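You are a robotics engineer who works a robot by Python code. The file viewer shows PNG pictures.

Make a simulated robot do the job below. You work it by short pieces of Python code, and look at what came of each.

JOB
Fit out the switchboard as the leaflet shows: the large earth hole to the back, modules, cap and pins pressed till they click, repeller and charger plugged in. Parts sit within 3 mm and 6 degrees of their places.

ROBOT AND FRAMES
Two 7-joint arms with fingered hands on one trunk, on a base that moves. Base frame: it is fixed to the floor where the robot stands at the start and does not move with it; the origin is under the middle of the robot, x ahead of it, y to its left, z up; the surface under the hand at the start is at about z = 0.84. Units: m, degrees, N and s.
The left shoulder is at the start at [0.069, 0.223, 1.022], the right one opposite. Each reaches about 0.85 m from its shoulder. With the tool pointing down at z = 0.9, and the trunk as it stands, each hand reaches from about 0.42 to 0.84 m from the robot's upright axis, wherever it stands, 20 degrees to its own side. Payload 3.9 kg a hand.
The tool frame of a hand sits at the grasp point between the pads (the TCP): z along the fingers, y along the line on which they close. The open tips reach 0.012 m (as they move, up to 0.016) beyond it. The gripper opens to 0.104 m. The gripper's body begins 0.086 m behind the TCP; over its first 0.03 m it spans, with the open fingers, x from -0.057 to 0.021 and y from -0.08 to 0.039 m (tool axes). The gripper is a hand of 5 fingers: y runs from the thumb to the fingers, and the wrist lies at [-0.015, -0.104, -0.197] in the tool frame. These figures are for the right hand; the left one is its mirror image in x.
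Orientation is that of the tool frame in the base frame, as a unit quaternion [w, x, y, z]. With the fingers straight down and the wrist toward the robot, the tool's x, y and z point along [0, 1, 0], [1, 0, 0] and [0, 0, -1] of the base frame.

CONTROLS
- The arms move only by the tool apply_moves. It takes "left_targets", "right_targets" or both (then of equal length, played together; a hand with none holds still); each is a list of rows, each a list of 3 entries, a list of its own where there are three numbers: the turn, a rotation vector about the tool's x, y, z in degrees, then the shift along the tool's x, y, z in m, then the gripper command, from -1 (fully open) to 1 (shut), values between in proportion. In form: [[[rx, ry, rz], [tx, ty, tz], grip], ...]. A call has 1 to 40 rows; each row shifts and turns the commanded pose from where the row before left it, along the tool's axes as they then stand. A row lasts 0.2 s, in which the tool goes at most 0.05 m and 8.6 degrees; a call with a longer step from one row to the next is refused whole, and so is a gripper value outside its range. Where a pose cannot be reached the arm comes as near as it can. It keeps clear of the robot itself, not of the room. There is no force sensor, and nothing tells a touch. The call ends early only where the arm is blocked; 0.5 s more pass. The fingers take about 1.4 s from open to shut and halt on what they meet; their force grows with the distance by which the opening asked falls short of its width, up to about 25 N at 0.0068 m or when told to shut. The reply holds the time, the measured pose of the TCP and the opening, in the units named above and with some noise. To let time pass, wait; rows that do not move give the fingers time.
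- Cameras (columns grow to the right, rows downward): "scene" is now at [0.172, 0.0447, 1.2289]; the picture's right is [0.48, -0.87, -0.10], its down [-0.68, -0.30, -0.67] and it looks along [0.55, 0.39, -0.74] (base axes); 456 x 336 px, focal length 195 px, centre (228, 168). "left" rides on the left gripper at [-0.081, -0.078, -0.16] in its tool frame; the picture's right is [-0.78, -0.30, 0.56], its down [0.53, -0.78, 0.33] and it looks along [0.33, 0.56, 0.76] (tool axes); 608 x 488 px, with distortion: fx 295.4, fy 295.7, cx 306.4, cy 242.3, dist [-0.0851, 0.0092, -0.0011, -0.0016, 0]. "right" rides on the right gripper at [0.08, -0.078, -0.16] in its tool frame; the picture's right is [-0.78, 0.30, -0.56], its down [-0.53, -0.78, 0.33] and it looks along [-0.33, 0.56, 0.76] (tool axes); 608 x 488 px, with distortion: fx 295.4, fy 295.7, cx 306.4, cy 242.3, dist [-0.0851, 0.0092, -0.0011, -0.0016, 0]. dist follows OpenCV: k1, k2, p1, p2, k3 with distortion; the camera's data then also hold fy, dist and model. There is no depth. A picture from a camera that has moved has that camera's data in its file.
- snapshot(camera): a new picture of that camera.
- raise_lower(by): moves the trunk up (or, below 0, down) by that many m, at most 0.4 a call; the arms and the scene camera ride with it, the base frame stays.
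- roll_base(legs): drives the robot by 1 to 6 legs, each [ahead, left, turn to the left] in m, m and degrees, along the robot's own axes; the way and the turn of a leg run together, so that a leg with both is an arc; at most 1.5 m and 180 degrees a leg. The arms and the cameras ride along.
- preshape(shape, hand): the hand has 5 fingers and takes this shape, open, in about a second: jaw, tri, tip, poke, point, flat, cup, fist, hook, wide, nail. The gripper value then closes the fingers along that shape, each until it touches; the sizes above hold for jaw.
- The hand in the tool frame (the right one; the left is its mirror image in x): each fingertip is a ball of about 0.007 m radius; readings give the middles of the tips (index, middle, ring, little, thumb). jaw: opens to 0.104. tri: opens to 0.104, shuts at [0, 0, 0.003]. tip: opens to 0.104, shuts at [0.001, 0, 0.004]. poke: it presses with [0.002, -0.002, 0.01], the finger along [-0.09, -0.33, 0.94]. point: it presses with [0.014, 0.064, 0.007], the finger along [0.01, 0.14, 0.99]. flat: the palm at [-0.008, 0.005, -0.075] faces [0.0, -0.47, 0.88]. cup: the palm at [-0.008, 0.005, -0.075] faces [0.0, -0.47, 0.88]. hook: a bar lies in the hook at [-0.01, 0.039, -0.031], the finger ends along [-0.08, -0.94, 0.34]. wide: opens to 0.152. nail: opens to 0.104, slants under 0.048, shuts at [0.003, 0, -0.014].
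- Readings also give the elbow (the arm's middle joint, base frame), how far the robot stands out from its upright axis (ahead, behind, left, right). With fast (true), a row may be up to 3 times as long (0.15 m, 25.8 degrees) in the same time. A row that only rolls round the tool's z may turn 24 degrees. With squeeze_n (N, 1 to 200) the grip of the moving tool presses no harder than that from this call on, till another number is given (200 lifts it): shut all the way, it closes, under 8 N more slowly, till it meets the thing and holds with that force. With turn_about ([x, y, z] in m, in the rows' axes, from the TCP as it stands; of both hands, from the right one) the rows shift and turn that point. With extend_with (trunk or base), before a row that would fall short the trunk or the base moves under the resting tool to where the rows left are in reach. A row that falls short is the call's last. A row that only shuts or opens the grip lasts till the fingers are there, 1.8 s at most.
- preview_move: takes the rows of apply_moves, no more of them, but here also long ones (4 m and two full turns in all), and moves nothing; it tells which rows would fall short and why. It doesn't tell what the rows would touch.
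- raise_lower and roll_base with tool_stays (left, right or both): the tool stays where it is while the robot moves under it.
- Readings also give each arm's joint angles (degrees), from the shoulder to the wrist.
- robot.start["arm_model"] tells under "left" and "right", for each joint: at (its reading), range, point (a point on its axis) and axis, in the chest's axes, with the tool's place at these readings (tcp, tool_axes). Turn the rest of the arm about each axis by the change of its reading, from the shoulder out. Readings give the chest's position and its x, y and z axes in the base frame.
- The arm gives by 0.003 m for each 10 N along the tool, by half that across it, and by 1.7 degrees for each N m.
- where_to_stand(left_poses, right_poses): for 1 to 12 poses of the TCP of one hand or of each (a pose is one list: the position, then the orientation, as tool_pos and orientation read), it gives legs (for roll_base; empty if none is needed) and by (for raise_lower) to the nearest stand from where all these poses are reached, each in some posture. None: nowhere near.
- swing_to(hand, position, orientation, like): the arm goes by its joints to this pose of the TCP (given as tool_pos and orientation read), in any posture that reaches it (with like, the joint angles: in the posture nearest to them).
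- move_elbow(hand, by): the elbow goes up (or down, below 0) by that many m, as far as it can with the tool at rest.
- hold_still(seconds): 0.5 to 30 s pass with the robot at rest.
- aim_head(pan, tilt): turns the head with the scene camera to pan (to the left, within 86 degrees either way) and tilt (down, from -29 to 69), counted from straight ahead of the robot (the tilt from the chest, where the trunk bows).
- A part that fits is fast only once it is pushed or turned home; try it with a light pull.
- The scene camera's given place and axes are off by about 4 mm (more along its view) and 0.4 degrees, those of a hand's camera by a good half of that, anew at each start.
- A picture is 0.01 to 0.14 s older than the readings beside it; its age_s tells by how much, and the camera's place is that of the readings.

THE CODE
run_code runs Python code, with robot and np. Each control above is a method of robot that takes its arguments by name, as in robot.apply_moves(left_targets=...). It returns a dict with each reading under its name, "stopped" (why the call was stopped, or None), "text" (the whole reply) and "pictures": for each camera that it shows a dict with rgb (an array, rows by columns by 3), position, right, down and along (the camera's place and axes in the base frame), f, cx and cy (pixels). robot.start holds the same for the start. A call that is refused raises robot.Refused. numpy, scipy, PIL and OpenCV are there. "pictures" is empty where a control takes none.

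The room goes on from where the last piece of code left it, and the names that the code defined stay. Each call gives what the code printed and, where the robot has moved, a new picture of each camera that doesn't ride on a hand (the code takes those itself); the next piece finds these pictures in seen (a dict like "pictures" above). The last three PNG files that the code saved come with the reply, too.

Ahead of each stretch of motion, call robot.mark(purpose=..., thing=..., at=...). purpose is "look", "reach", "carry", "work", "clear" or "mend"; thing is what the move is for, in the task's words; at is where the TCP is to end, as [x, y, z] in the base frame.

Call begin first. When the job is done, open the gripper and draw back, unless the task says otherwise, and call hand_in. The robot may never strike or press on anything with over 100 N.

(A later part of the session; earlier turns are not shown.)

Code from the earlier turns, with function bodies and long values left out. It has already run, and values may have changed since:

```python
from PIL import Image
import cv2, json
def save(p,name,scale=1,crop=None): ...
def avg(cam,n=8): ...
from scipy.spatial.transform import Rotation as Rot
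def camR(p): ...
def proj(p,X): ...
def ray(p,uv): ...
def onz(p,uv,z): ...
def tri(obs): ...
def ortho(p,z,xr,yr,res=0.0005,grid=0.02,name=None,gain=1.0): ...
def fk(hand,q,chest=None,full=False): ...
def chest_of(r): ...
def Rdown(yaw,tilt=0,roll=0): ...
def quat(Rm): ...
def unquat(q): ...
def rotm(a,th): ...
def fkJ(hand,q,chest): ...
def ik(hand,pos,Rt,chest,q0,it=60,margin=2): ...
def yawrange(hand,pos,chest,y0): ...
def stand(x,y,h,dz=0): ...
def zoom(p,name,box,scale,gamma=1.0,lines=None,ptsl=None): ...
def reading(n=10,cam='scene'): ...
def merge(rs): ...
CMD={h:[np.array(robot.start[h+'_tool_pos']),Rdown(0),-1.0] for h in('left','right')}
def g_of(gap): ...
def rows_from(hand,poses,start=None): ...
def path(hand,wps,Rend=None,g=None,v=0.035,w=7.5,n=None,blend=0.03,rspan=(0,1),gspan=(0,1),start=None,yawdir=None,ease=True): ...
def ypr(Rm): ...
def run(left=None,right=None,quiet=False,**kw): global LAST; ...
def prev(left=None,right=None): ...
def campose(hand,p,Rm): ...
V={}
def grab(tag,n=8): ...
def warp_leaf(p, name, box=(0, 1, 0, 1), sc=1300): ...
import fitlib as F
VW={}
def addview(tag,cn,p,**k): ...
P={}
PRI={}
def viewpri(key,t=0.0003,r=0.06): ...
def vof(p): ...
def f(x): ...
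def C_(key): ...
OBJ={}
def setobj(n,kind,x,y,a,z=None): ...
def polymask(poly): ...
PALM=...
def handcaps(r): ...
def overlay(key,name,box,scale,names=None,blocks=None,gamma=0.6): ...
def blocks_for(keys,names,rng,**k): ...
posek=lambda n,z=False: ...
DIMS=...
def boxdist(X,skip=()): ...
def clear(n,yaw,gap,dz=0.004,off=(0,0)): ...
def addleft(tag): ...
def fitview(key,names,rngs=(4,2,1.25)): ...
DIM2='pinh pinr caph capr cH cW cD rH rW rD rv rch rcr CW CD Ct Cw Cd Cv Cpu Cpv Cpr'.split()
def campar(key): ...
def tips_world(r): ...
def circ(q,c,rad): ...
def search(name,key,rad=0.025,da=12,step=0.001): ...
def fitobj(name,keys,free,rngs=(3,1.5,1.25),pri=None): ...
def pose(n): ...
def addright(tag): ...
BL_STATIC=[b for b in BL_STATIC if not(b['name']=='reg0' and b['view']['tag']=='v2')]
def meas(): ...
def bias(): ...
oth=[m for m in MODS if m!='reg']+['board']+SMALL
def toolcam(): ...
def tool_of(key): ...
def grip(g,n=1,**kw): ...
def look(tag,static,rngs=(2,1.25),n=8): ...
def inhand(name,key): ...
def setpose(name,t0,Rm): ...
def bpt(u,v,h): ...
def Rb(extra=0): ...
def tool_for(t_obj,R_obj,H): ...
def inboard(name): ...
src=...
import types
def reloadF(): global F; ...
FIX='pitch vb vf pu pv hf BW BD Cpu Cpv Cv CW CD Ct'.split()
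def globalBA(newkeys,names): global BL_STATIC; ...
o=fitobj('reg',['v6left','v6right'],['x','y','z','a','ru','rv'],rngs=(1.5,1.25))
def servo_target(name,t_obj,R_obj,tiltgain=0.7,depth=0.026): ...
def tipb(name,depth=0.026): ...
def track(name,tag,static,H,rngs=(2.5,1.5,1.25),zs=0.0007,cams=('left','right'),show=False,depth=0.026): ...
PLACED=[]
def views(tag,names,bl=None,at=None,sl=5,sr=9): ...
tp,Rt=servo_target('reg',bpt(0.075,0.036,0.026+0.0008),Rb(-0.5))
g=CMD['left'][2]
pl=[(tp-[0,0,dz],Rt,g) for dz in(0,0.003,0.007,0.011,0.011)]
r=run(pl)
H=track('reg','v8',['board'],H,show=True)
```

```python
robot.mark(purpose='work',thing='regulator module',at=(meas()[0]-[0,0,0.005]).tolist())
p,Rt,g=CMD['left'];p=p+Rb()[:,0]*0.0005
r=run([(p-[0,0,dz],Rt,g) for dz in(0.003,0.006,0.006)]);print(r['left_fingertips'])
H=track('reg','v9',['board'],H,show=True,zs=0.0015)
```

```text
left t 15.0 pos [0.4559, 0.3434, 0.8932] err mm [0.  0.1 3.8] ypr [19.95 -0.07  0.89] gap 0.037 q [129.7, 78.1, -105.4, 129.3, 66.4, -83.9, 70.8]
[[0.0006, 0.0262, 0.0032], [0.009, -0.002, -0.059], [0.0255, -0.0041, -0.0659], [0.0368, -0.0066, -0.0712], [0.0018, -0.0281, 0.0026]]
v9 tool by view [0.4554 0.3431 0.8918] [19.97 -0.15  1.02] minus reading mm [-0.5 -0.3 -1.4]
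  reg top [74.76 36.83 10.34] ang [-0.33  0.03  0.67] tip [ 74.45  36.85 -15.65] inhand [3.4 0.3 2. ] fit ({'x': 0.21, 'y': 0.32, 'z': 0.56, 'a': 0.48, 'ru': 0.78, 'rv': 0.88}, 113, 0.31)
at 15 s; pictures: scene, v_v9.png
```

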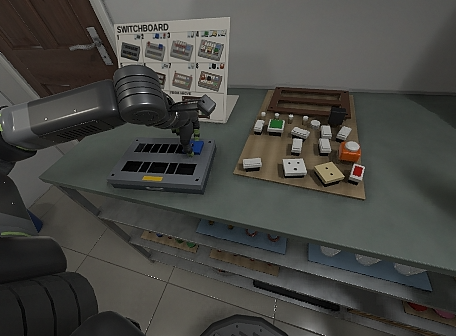

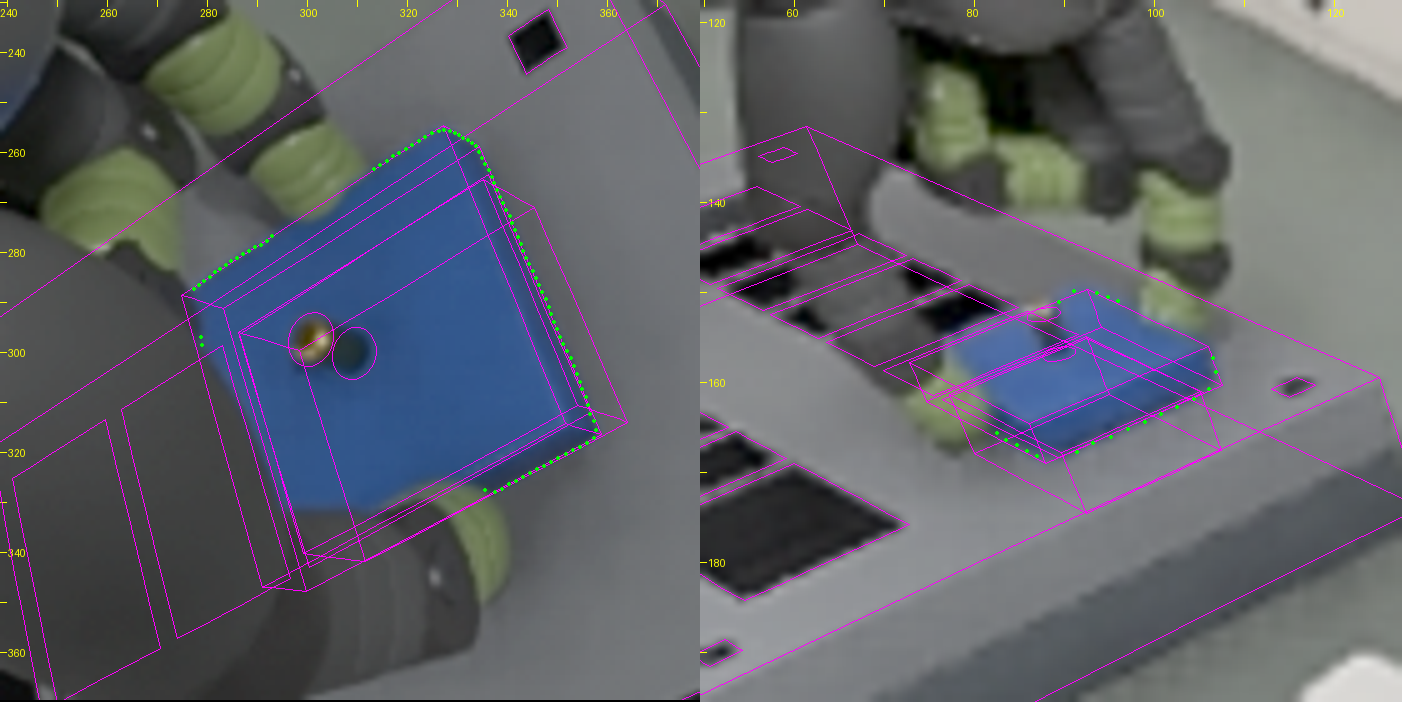

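```python
p,Rt,g=CMD['left']
r=run([(p-[0,0,dz],Rt,g) for dz in(0.002,0.004,0.004)]);print(r['left_fingertips'])
H=track('reg','v10',['board'],H,show=True,zs=0.0015)
ims=[zoom(V[t]['left'],None,(300,235,380,335),5,0.6) for t in('v8','v9','v10')]
def hcat(ims,name):
    im=Image.new('RGB',(sum(i.width for i in ims),max(i.height for i in ims)));x=0
    for i in ims:im.paste(i,(x,0));x+=i.width
    im.save(name)
hcat(ims,'a.png');hcat([zoom(V[t]['right'],None,(70,140,120,180),9,0.7) for t in('v8','v9','v10')],'b.png')
```

```text
left t 15.7 pos [0.4561, 0.3434, 0.8931] err mm [0.2 0.1 7.7] ypr [19.95 -0.07  0.89] gap 0.037 q [129.5, 78.1, -105.4, 129.1, 66.4, -83.7, 70.7]
[[0.0009, 0.025, 0.0039], [0.009, -0.002, -0.059], [0.0255, -0.0041, -0.0659], [0.0368, -0.0066, -0.0712], [0.0018, -0.0281, 0.0026]]
v10 tool by view [0.4556 0.3431 0.8916] [19.97 -0.17  0.94] minus reading mm [-0.5 -0.3 -1.5]
  reg top [74.24 37.59  9.  ] ang [-1.42  0.28 -0.87] tip [ 74.64  37.71 -17.  ] inhand [4.  0.8 3.2] fit ({'x': 0.36, 'y': 0.5, 'z': 0.89, 'a': 0.51, 'ru': 0.88, 'rv': 0.89}, 80, 0.44)
at 16 s; pictures: scene, v_v10.png, a.png, b.png
```

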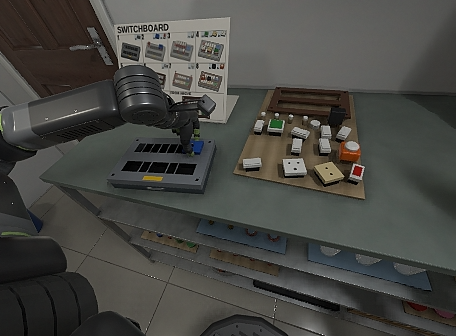

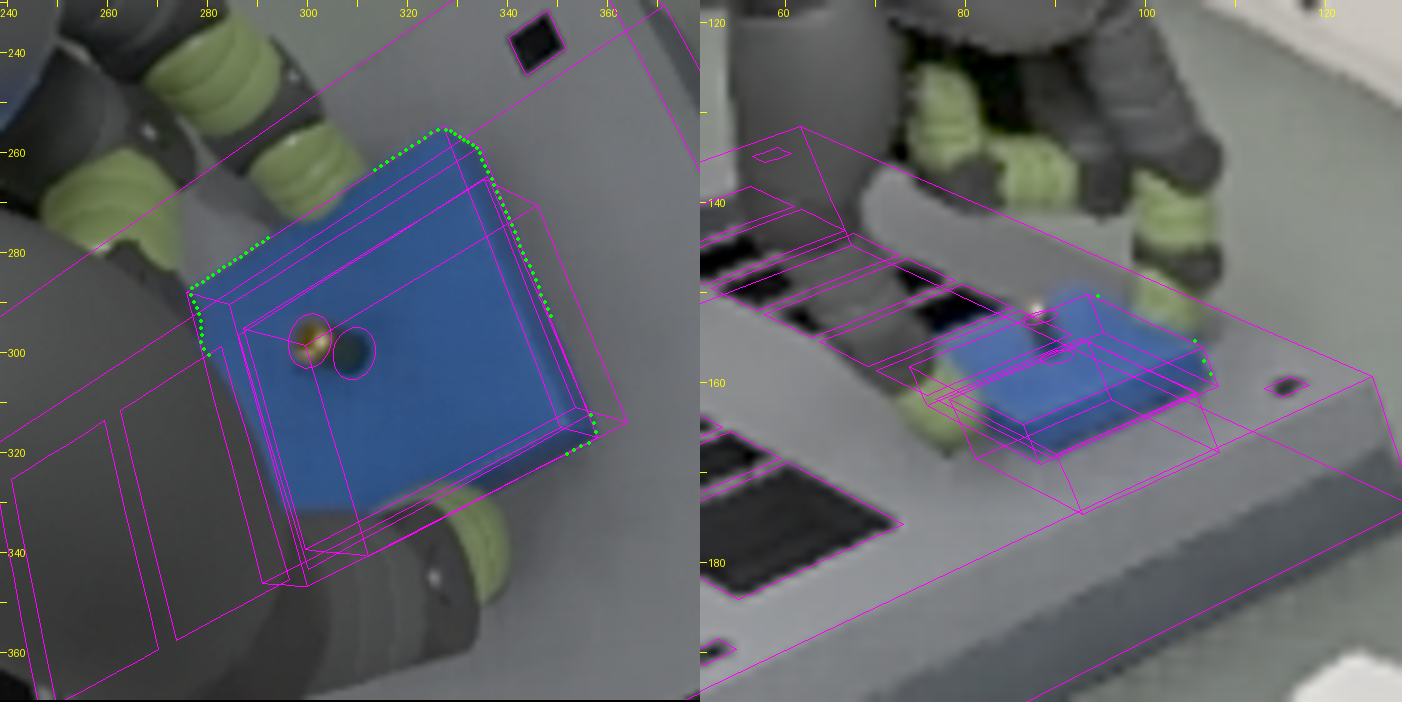

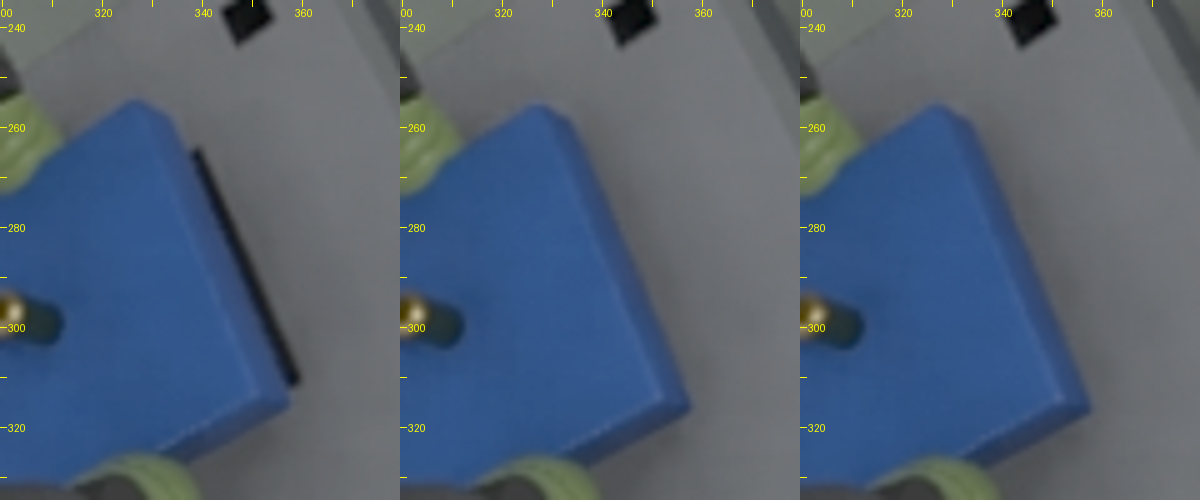

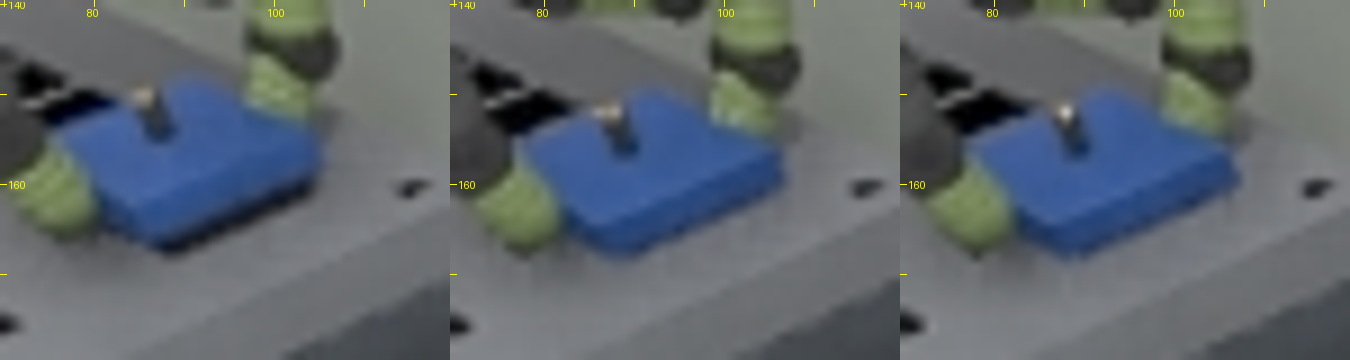

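```python
PALM=PALM|polymask([(240,262),(262,272),(282,292),(296,320),(301,345),(296,368),(270,384),(212,352)])
p,Rt,g=CMD['left']
robot.mark(purpose='work',thing='regulator module',at=(meas()[0]+[0,0,0.003]).tolist())
r=run([(p+[0,0,dz],Rt,g) for dz in(0.004,0.007,0.009,0.011,0.011)],squeeze_n=2);print(r['left_fingertips'])
d=look('v11',['board'],(3,1.5,1.25))
setpose('reg',bpt(0.075,0.036,0.010),Rb())
o=fitobj('reg',['v11left','v11right'],['x','y','z','a'],(2,1.25));print(o[1:],inboard('reg')[:2]);views('v11',['reg','board'],o[0],'reg')
```

```text
left t 17.0 pos [0.454, 0.344, 0.8985] err mm [-1.9  0.7  2.1] ypr [19.95  0.03  1.24] gap 0.0396 q [130.2, 77.9, -104.4, 129.1, 67.7, -85.0, 70.3]
[[0.0, 0.0279, 0.0043], [0.0092, -0.0045, -0.0529], [0.0248, -0.0063, -0.0599], [0.0355, -0.0065, -0.0648], [0.0005, -0.0292, 0.003]]
v11 tool by view [0.4547 0.3427 0.8974] [19.88  0.05  1.1 ] minus reading mm [ 0.7 -1.3 -1.1]
({'x': 0.35, 'y': 0.57, 'z': 1.2, 'a': 0.52}, 71, 0.33) (array([0.0752, 0.037 , 0.0117]), array([ 0.12, -0.  ,  0.  ]))
at 17 s; pictures: scene, v_v11.png
```

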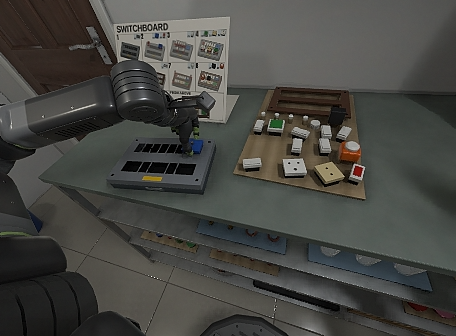

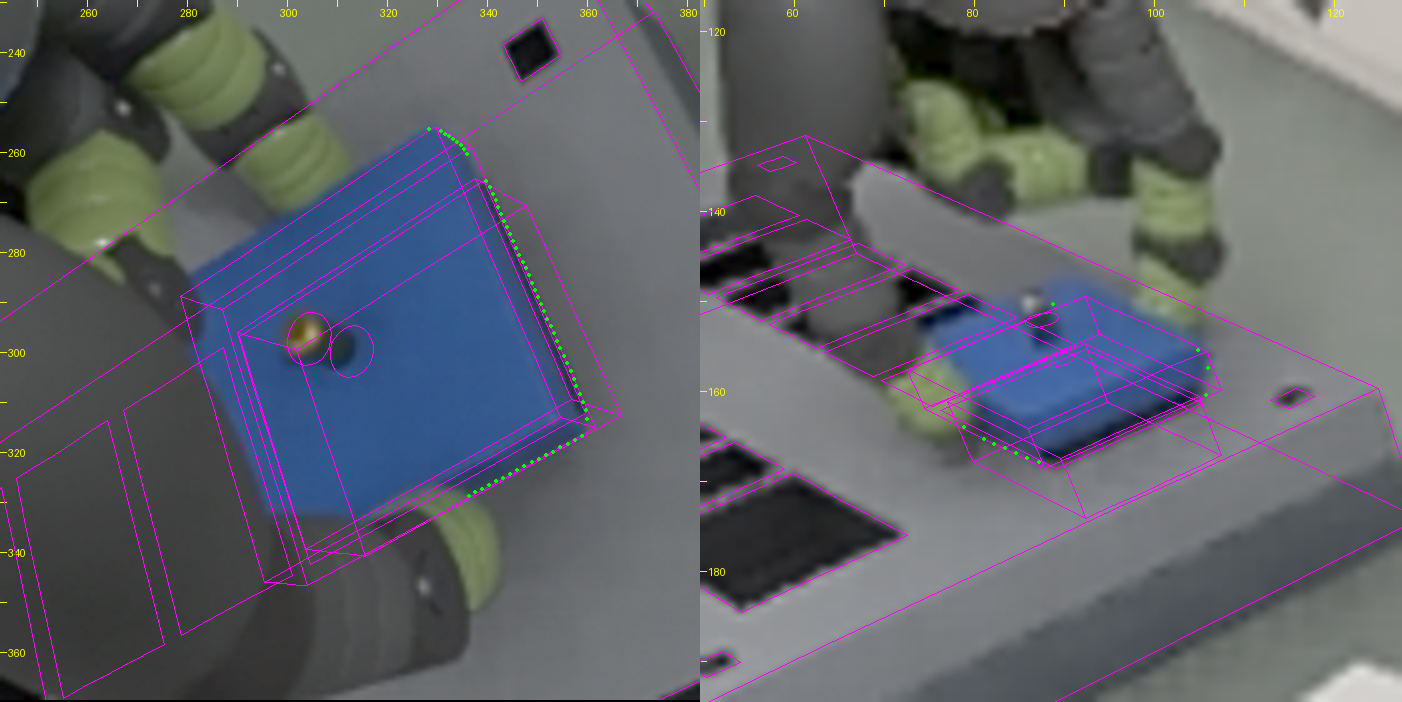

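```python
setpose('reg',bpt(0.075,0.036,0.015),Rb());P['reg.rv']=1.0
o=fitobj('reg',['v11left','v11right'],['x','y','z','a','ru','rv'],(3,2,1.25));print(o[1:],inboard('reg')[:2],inhand('reg','v11left')[0]);views('v11',['reg','board'],o[0],'reg')
for t in('v9','v10'):
    VW[t+'left']['mask']=PALM
    setpose('reg',bpt(0.075,0.036,0.011),Rb())
    o=fitobj(  'reg',[t+'left',t+'right'],['x','y','z','a'],(2,1.25));print(t,o[1:],inboard('reg')[:2],inhand('reg',t+'left')[0])
    # spindle top by both cameras
hcat([zoom(V[t]['left'],None,(270,245,370,345),5,0.6) for t in('v6','v10','v11')],'a.png')
```

```text
({'x': 0.29, 'y': 0.45, 'z': 0.84, 'a': 0.59, 'ru': 1.51, 'rv': 1.25}, 73, 0.19) (array([0.0764, 0.0359, 0.0156]), array([1.36, 0.44, 6.7 ])) [0.0019 0.0002 0.0023]
v9 ({'x': 0.28, 'y': 0.4, 'z': 0.74, 'a': 0.39}, 103, 0.25) (array([0.075 , 0.0365, 0.011 ]), array([-0.36, -0.  ,  0.  ])) [ 0.0032 -0.0001  0.0013]
v10 ({'x': 0.28, 'y': 0.39, 'z': 0.72, 'a': 0.39}, 103, 0.24) (array([0.075 , 0.0365, 0.011 ]), array([-0.38, -0.  ,  0.  ])) [ 0.0033 -0.0002  0.0012]
at 17 s; pictures: v_v11.png, a.png
```

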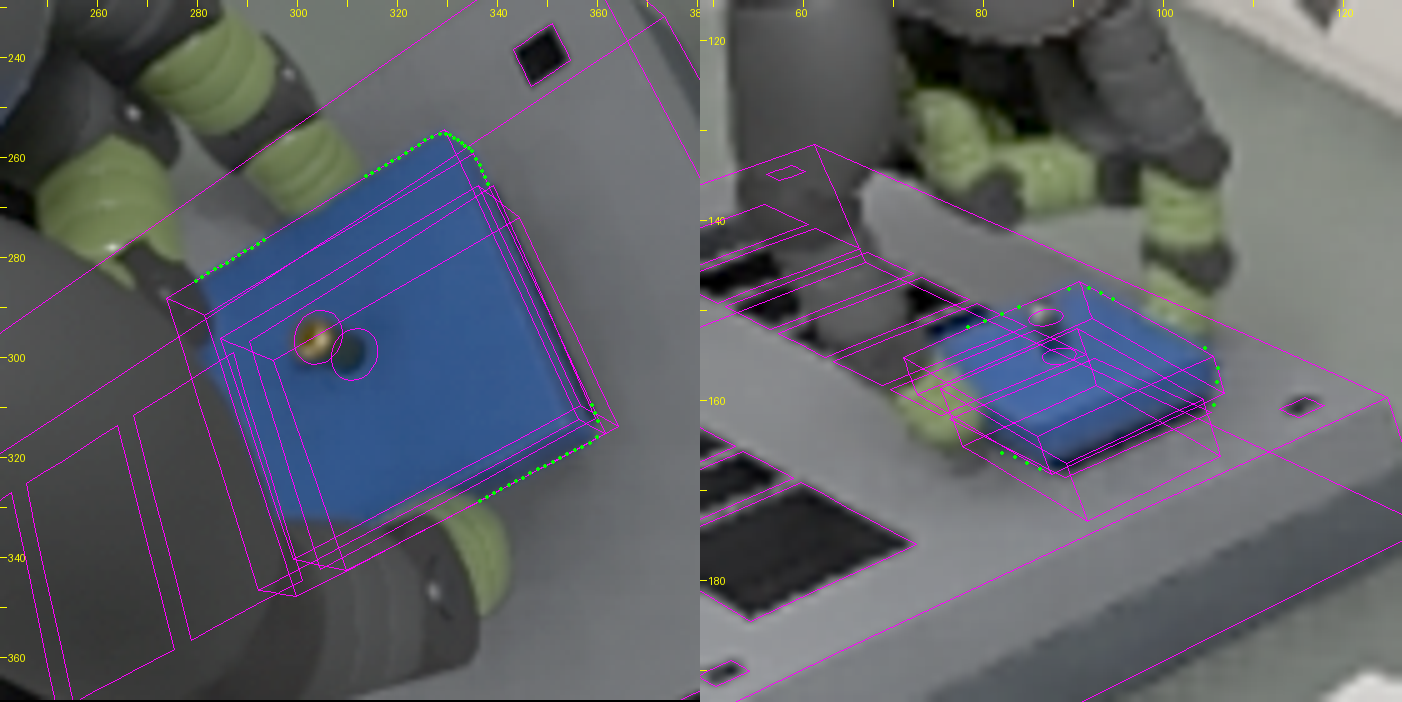

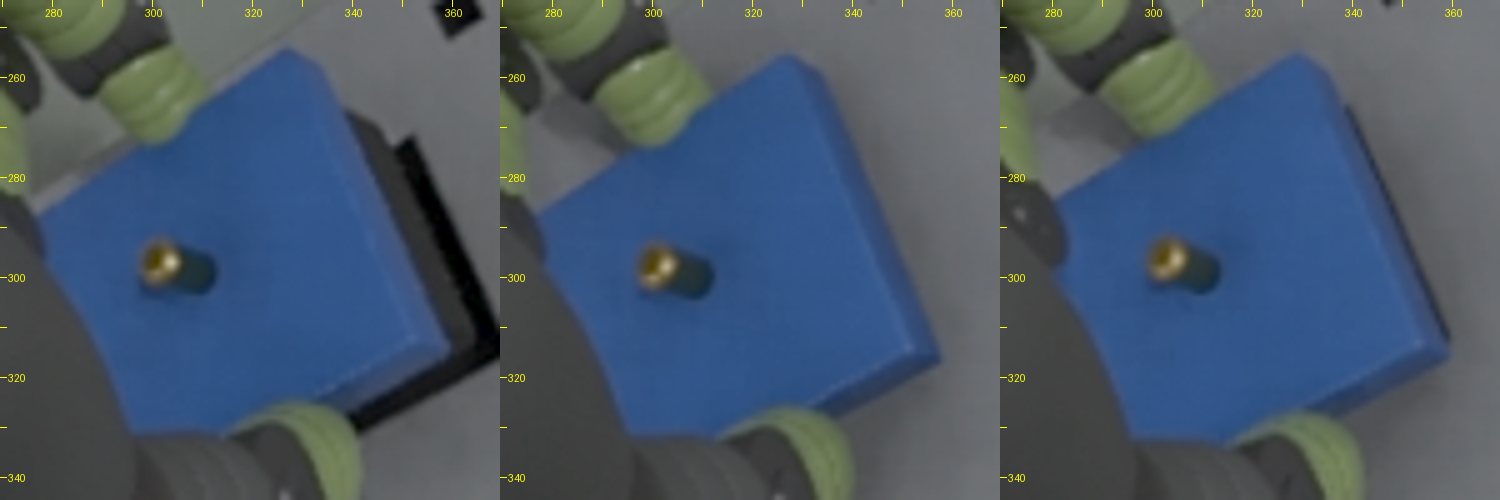

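```python
robot.mark(purpose='mend',thing='regulator module',at=(meas()[0]+[0,0,0.014]).tolist())
p,Rt,g=CMD['left']
r=run([(p-[0,0,dz],Rt,g) for dz in(0.003,0.0062,0.0062)]);print(r['left_fingertips'])
p,Rt,g=CMD['left']
r=run([(p+[0,0,dz],Rt,g) for dz in(0,0,0.002,0.007,0.014,0.020,0.022,0.022)],squeeze_n=18);print(r['left_fingertips'])
H=(np.array([0.003,-0.0002,0.0012]),H[1]);H=track('reg','v12',['board'],H,show=True,zs=0.001)
```

```text
left t 17.7 pos [0.4559, 0.3423, 0.8929] err mm [ 0.  -1.   2.7] ypr [19.95  0.03  1.24] gap 0.0401 q [129.4, 78.1, -104.7, 129.3, 66.7, -84.3, 70.6]
[[0.0, 0.0279, 0.0043], [0.0089, -0.003, -0.0526], [0.0248, -0.0063, -0.0599], [0.0373, -0.0077, -0.0645], [0.0016, -0.03, 0.0026]]
left t 19.5 pos [0.4567, 0.341, 0.9124] err mm [ 0.8 -2.3  0.2] ypr [19.95  0.19  1.27] gap 0.0365 q [132.2, 77.2, -104.6, 128.2, 69.6, -85.9, 69.4]
[[0.0008, 0.0254, 0.0031], [0.0094, -0.0025, -0.059], [0.0252, -0.0046, -0.0649], [0.0371, -0.0051, -0.07], [-0.0005, -0.0288, 0.0036]]
v12 tool by view [0.4551 0.3426 0.9122] [19.9   0.16  1.07] minus reading mm [-1.6  1.6 -0.2]
  reg top [75.88 35.56 31.6 ] ang [1.28 0.02 0.47] tip [75.66 35.56  5.6 ] inhand [ 2.6 -0.5  1.1] fit ({'x': 0.28, 'y': 0.27, 'z': 0.43, 'a': 0.37, 'ru': 0.73, 'rv': 0.47}, 114, 0.16)
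at 20 s; pictures: scene, v_v12.png
```

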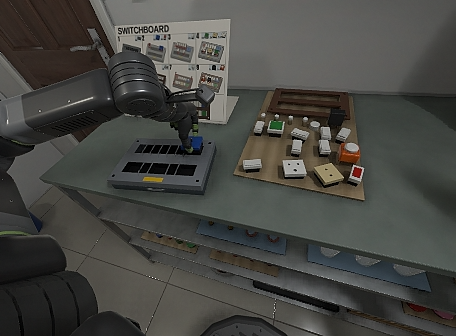

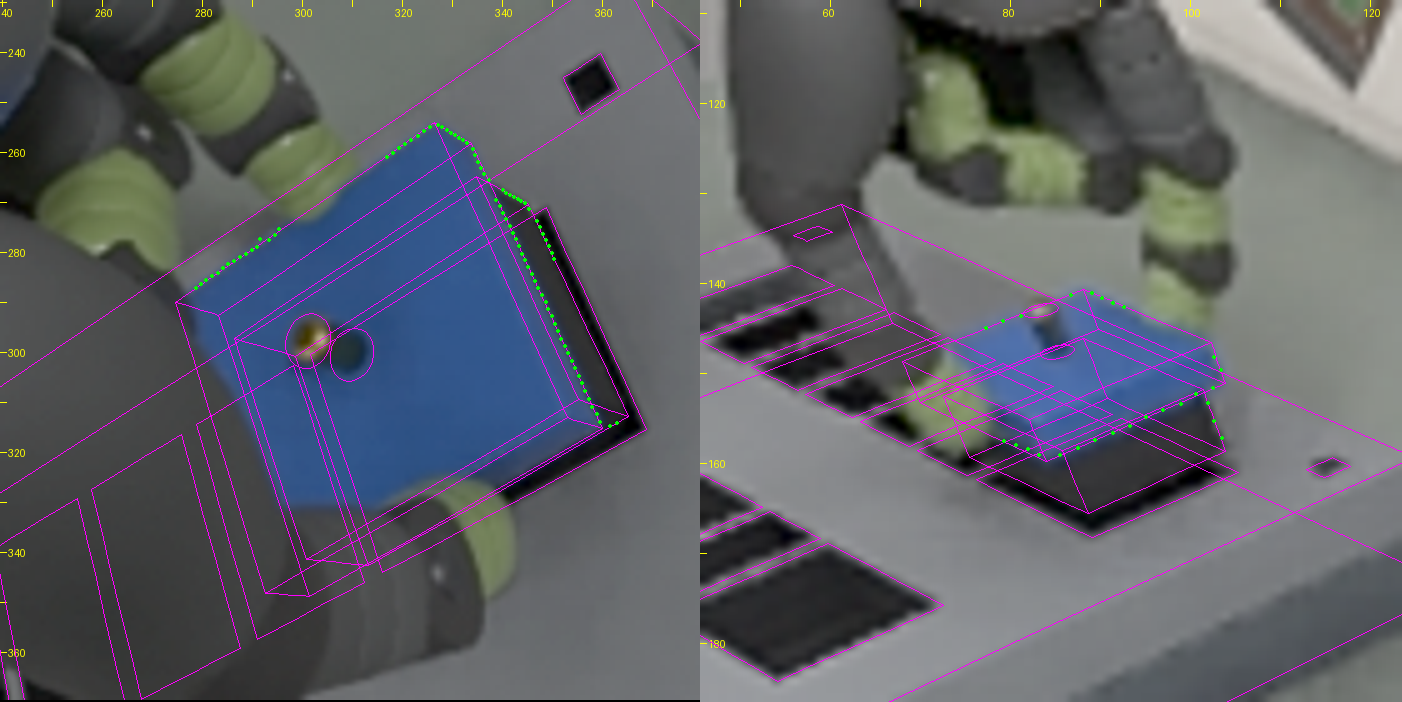

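```python
robot.mark(purpose='mend',thing='regulator module',at=tool_for(bpt(0.075,0.036,0.012),Rb(),H)[0].tolist())
tp,Rt=servo_target('reg',bpt(0.0753,0.036,0.026+0.0015),Rb(0.3))
g=CMD['left'][2];pl=[(tp-[0,0,dz],Rt,g) for dz in(0,0.003,0.007,0.011,0.0145,0.0145)]
r=run(pl);print(r['left_fingertips'])
H=track('reg','v13',['board'],H,show=True)
```

```text
left t 20.8 pos [0.4554, 0.3435, 0.8947] err mm [-0.7 -0.4  1.1] ypr [18.96  0.05  0.67] gap 0.0364 q [129.7, 78.7, -105.5, 129.3, 67.0, -83.0, 69.5]
[[0.0015, 0.0255, 0.0033], [0.0094, -0.0025, -0.059], [0.0252, -0.0046, -0.0649], [0.0369, -0.0046, -0.0707], [-0.0006, -0.0288, 0.0035]]
v13 tool by view [0.4546 0.3434 0.8943] [18.93  0.15  0.73] minus reading mm [-0.8 -0.1 -0.4]
  reg top [74.52 35.7  13.64] ang [ 0.34 -0.42  0.27] tip [ 74.4   35.51 -12.36] inhand [ 3.1 -0.2  1.2] fit ({'x': 0.24, 'y': 0.37, 'z': 0.53, 'a': 0.59, 'ru': 0.79, 'rv': 0.99}, 67, 0.2)
at 21 s; pictures: scene, v_v13.png
```

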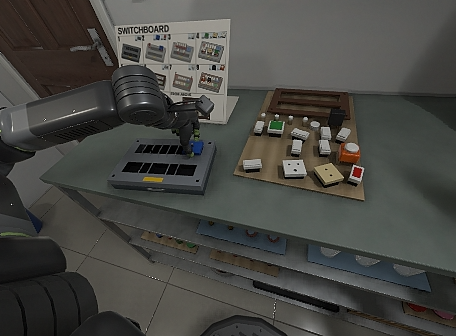

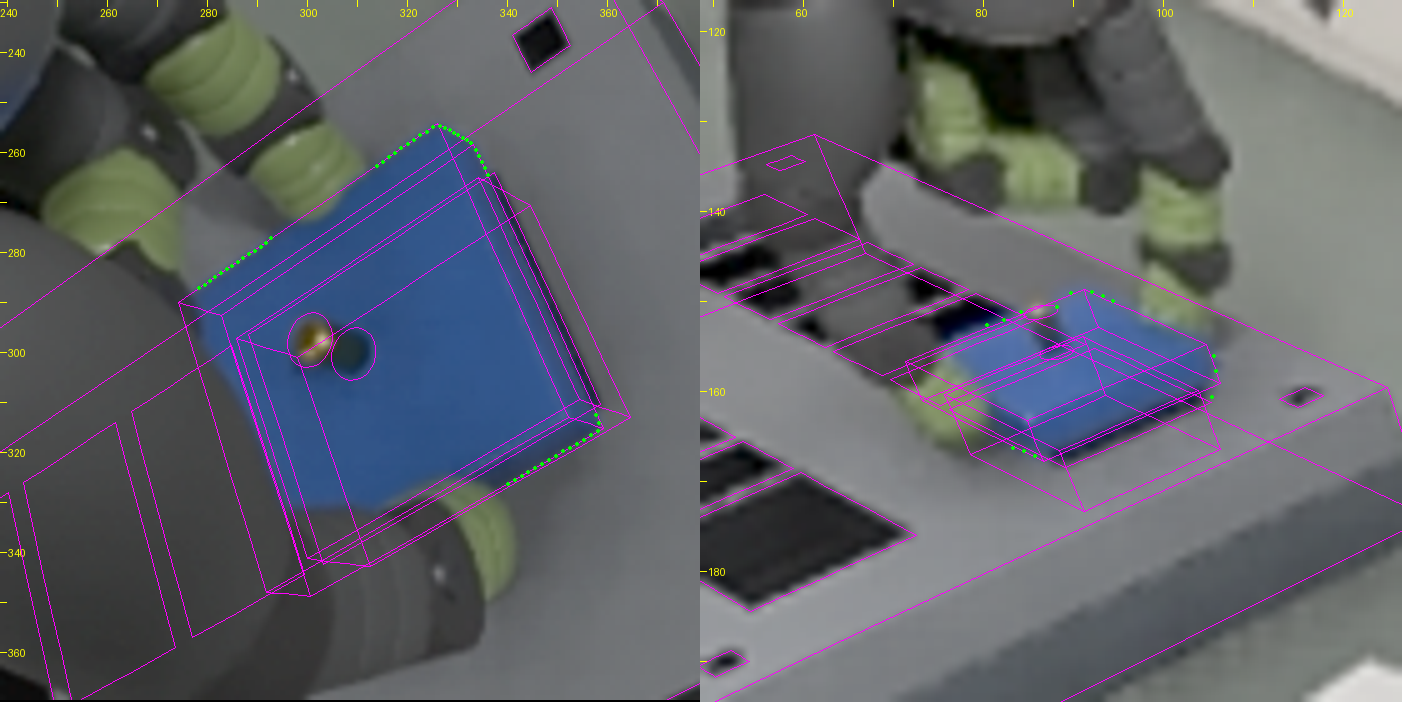

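```python
def viewbias(tag):return tool_of(tag+'left')[0]-V[tag]['cmd'][0]
b=viewbias('v13');print(b)
p,Rt,g=CMD['left'];Rn=Rdown(P['board.a']);top=bpt(0.075,0.036+0.0007,0.026)-b
robot.mark(purpose='work',thing='regulator module',at=bpt(0.075,0.036,0.022).tolist())
pl=[(p,Rt,g_of(0.052)),(p+[0,0,0.006],Rt,g_of(0.052)),(top,Rn,g_of(0.052)),(top,Rn,g_of(0.036)),(top,Rn,g_of(0.020)),(top,Rn,g_of(0.020))]
r=run(pl);print(r['left_fingertips'])
d=look('v14',['board'],(3,1.5,1.25));setpose('reg',bpt(0.075,0.036,0.011),Rb())
o=fitobj('reg',['v14left','v14right'],['x','y','z','a'],(2,1.25));print(o[1:],inboard('reg')[:2]);views('v14',['reg','board'],o[0],'reg')
```

```text
[-0.0015 -0.0005  0.0007]
left t 24.6 pos [0.4541, 0.3458, 0.9046] err mm [-1.9 -0.8 -0.2] ypr [19.79  0.07  0.09] gap 0.0202 q [130.7, 79.0, -104.2, 128.6, 68.6, -84.4, 69.0]
[[-0.0003, 0.0168, 0.0043], [0.0083, -0.0038, -0.0467], [0.0253, -0.0073, -0.0551], [0.0361, -0.0083, -0.0622], [0.0, -0.0167, 0.0025]]
v14 tool by view [0.4539 0.3467 0.9052] [19.9   0.06  0.05] minus reading mm [-0.2  0.9  0.6]
({'x': 0.18, 'y': 0.28, 'z': 0.58, 'a': 0.32}, 140, 0.32) (array([0.0749, 0.0364, 0.0107]), array([ 0.05, -0.  ,  0.  ]))
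at 25 s; pictures: scene, v_v14.png
```

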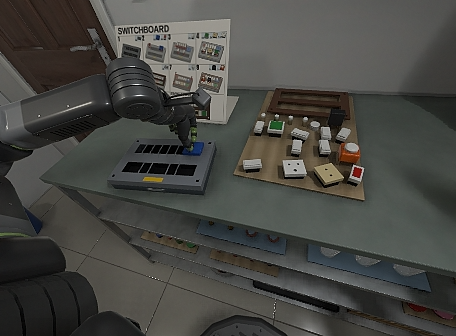

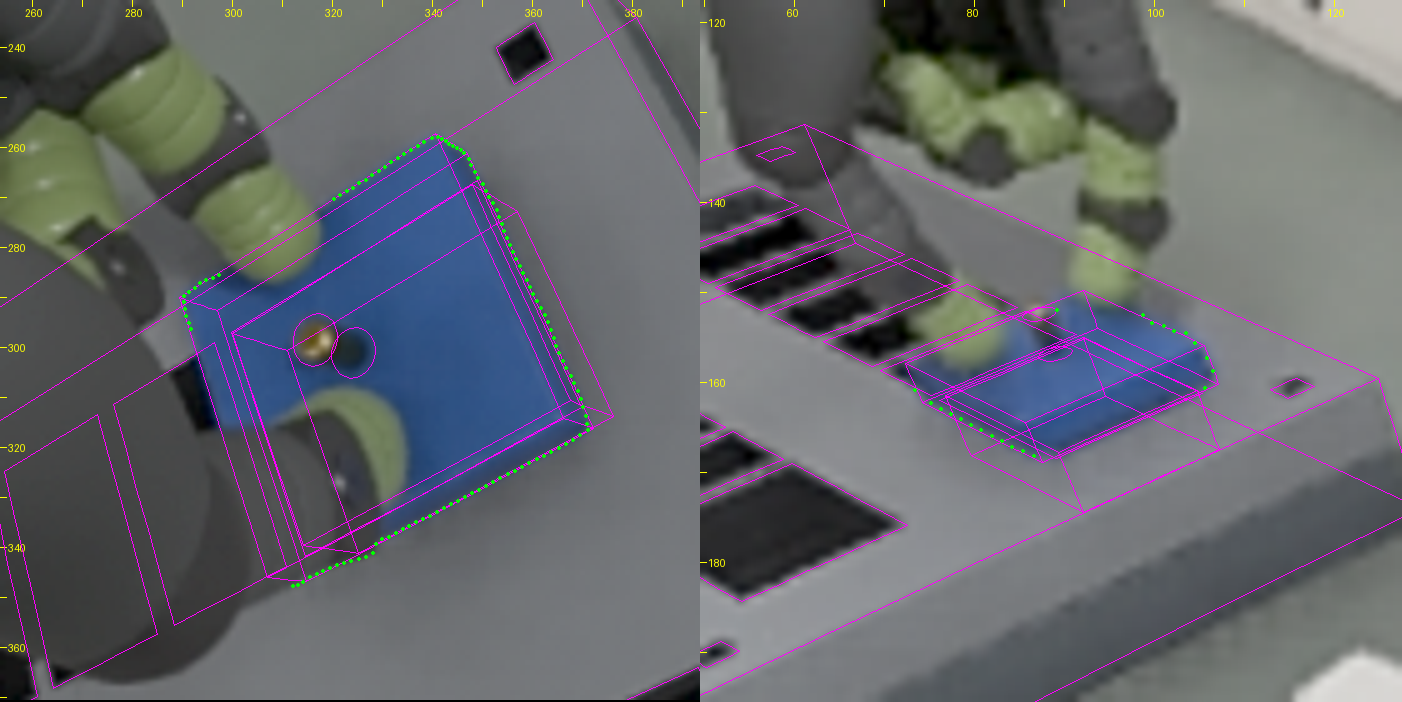

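```python
p,Rt,g=CMD['left'];g=g_of(0.016)
r=run([(p-[0,0,dz],Rt,g) for dz in(0.002,0.005,0.009,0.0125,0.0125)]);print(r['left_fingertips'])
d=look('v15',['board'],(3,1.5,1.25));setpose('reg',bpt(0.075,0.036,0.011),Rb())
o=fitobj('reg',['v15left','v15right'],['x','y','z','a'],(2,1.25));print(o[1:],inboard('reg')[:2]);views('v15',['reg','board'],o[0],'reg')
def rect(key,name=None,c=(0.075,0.036),h=0.0,half=0.04,res=0.0002,gamma=0.6):
    q=C_(key);s=np.arange(-half,half,res);U,Vv=np.meshgrid(c[0]+s,c[1]-s);t0,Rm=F.frame(P,'board','board')
    uv=proj(q,t0+np.stack([U,Vv,np.full_like(U,h)],-1)@Rm.T).astype(np.float32)
    im=Image.fromarray((np.clip(cv2.remap(q['rgb'],uv[...,0],uv[...,1],cv2.INTER_CUBIC)/255.,0,1)**gamma*255).astype(np.uint8))
    if name:im.save(name)
    return im
hcat([rect(t+'left',h=0.010) for t in('v10','v14','v15')],'a.png');hcat([rect(t+'right',h=0.010) for t in('v10','v14','v15')],'b.png')
```

```text
left t 26.1 pos [0.4543, 0.3447, 0.9017] err mm [-1.7 -1.9  9.4] ypr [19.7  -0.45 -0.24] gap 0.0137 q [129.6, 79.2, -104.3, 128.8, 67.3, -83.3, 69.5]
[[-0.0006, 0.0109, 0.0029], [0.0083, -0.0038, -0.0467], [0.0253, -0.0073, -0.0552], [0.0364, -0.008, -0.0617], [0.0001, -0.0118, 0.0017]]
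v15 tool by view [0.455  0.3455 0.9014] [19.85 -0.42 -0.21] minus reading mm [ 0.7  0.8 -0.3]
({'x': 0.26, 'y': 0.53, 'z': 0.77, 'a': 0.63}, 49, 0.15) (array([0.0744, 0.0365, 0.009 ]), array([-0.1, -0. ,  0. ]))
at 26 s; pictures: scene, v_v15.png, a.png, b.png
```

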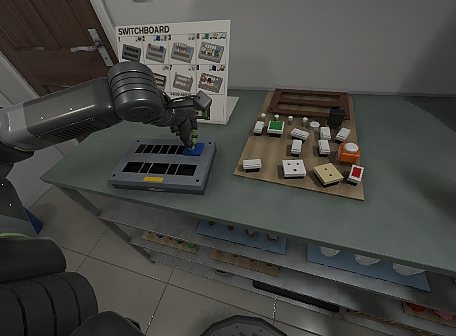

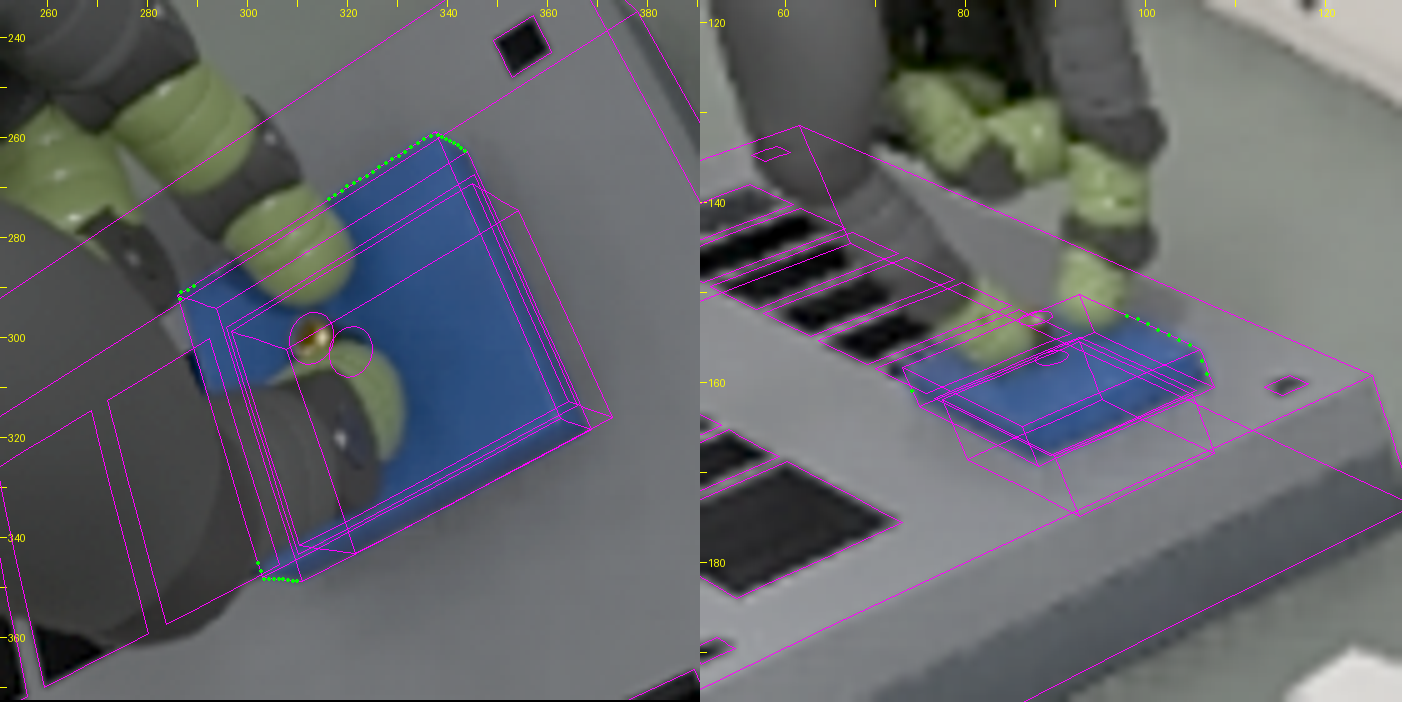

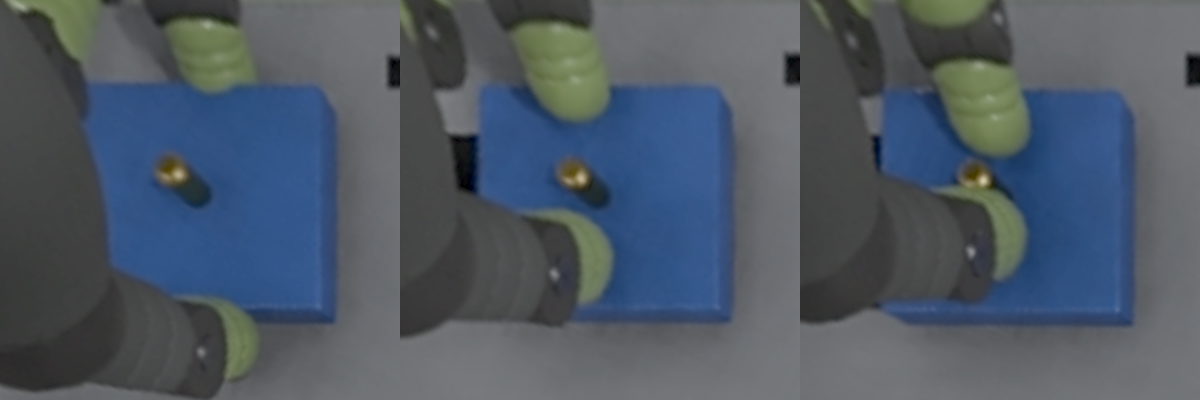

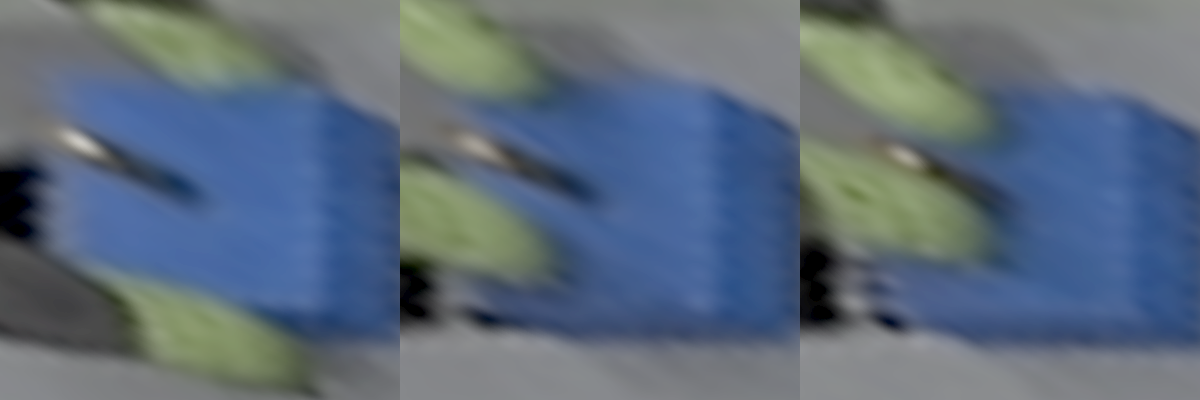

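```python
p,Rt,g=CMD['left'];hov=p+[0,0,0.0125]
pl=[(p+[0,0,0.007],Rt,g),(hov,Rt,g_of(0.024)),(hov,Rt,g_of(0.052)),(hov-[0,0,0.007],Rt,g_of(0.052)),(hov-[0,0,0.0135],Rt,g_of(0.052))]
low=pl[-1][0];pl+=[(low,Rt,1.0),(low+[0,0,0.0025],Rt,1.0),(low+[0,0,0.005],Rt,1.0),(low+[0,0,0.005],Rt,1.0)]
r=run(pl,squeeze_n=3);print(r['left_fingertips'])
d=look('v16',['board'],(3,1.5,1.25));setpose('reg',bpt(0.075,0.036,0.0102),Rb())
o=fitobj('reg',['v16left','v16right'],['x','y','z','a'],(2,1.25));print(o[1:],inboard('reg')[:2]);views('v16',['reg','board'],o[0],'reg')
hcat([rect(t+'left',h=0.010) for t in('v14','v15','v16')],'a.png');hcat([rect(t+'right',h=0.010) for t in('v14','v15','v16')],'b.png')
```

```text
left t 29.3 pos [0.4542, 0.3466, 0.8968] err mm [-1.8 -0.   0.5] ypr [19.95  0.16  0.03] gap 0.0396 q [128.6, 79.3, -103.8, 129.0, 67.2, -83.5, 69.6]
[[-0.0002, 0.0271, 0.0041], [0.009, -0.0037, -0.0524], [0.0256, -0.0068, -0.0587], [0.0358, -0.0079, -0.0649], [-0.0006, -0.0289, 0.0028]]
v16 tool by view [0.4541 0.3463 0.896 ] [19.9   0.17  0.02] minus reading mm [-0.1 -0.3 -0.8]
({'x': 0.59, 'y': 0.84, 'z': 1.35, 'a': 0.55}, 47, 0.23) (array([0.0746, 0.0362, 0.0094]), array([-0.16, -0.  ,  0.  ]))
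at 29 s; pictures: scene, v_v16.png, a.png, b.png
```

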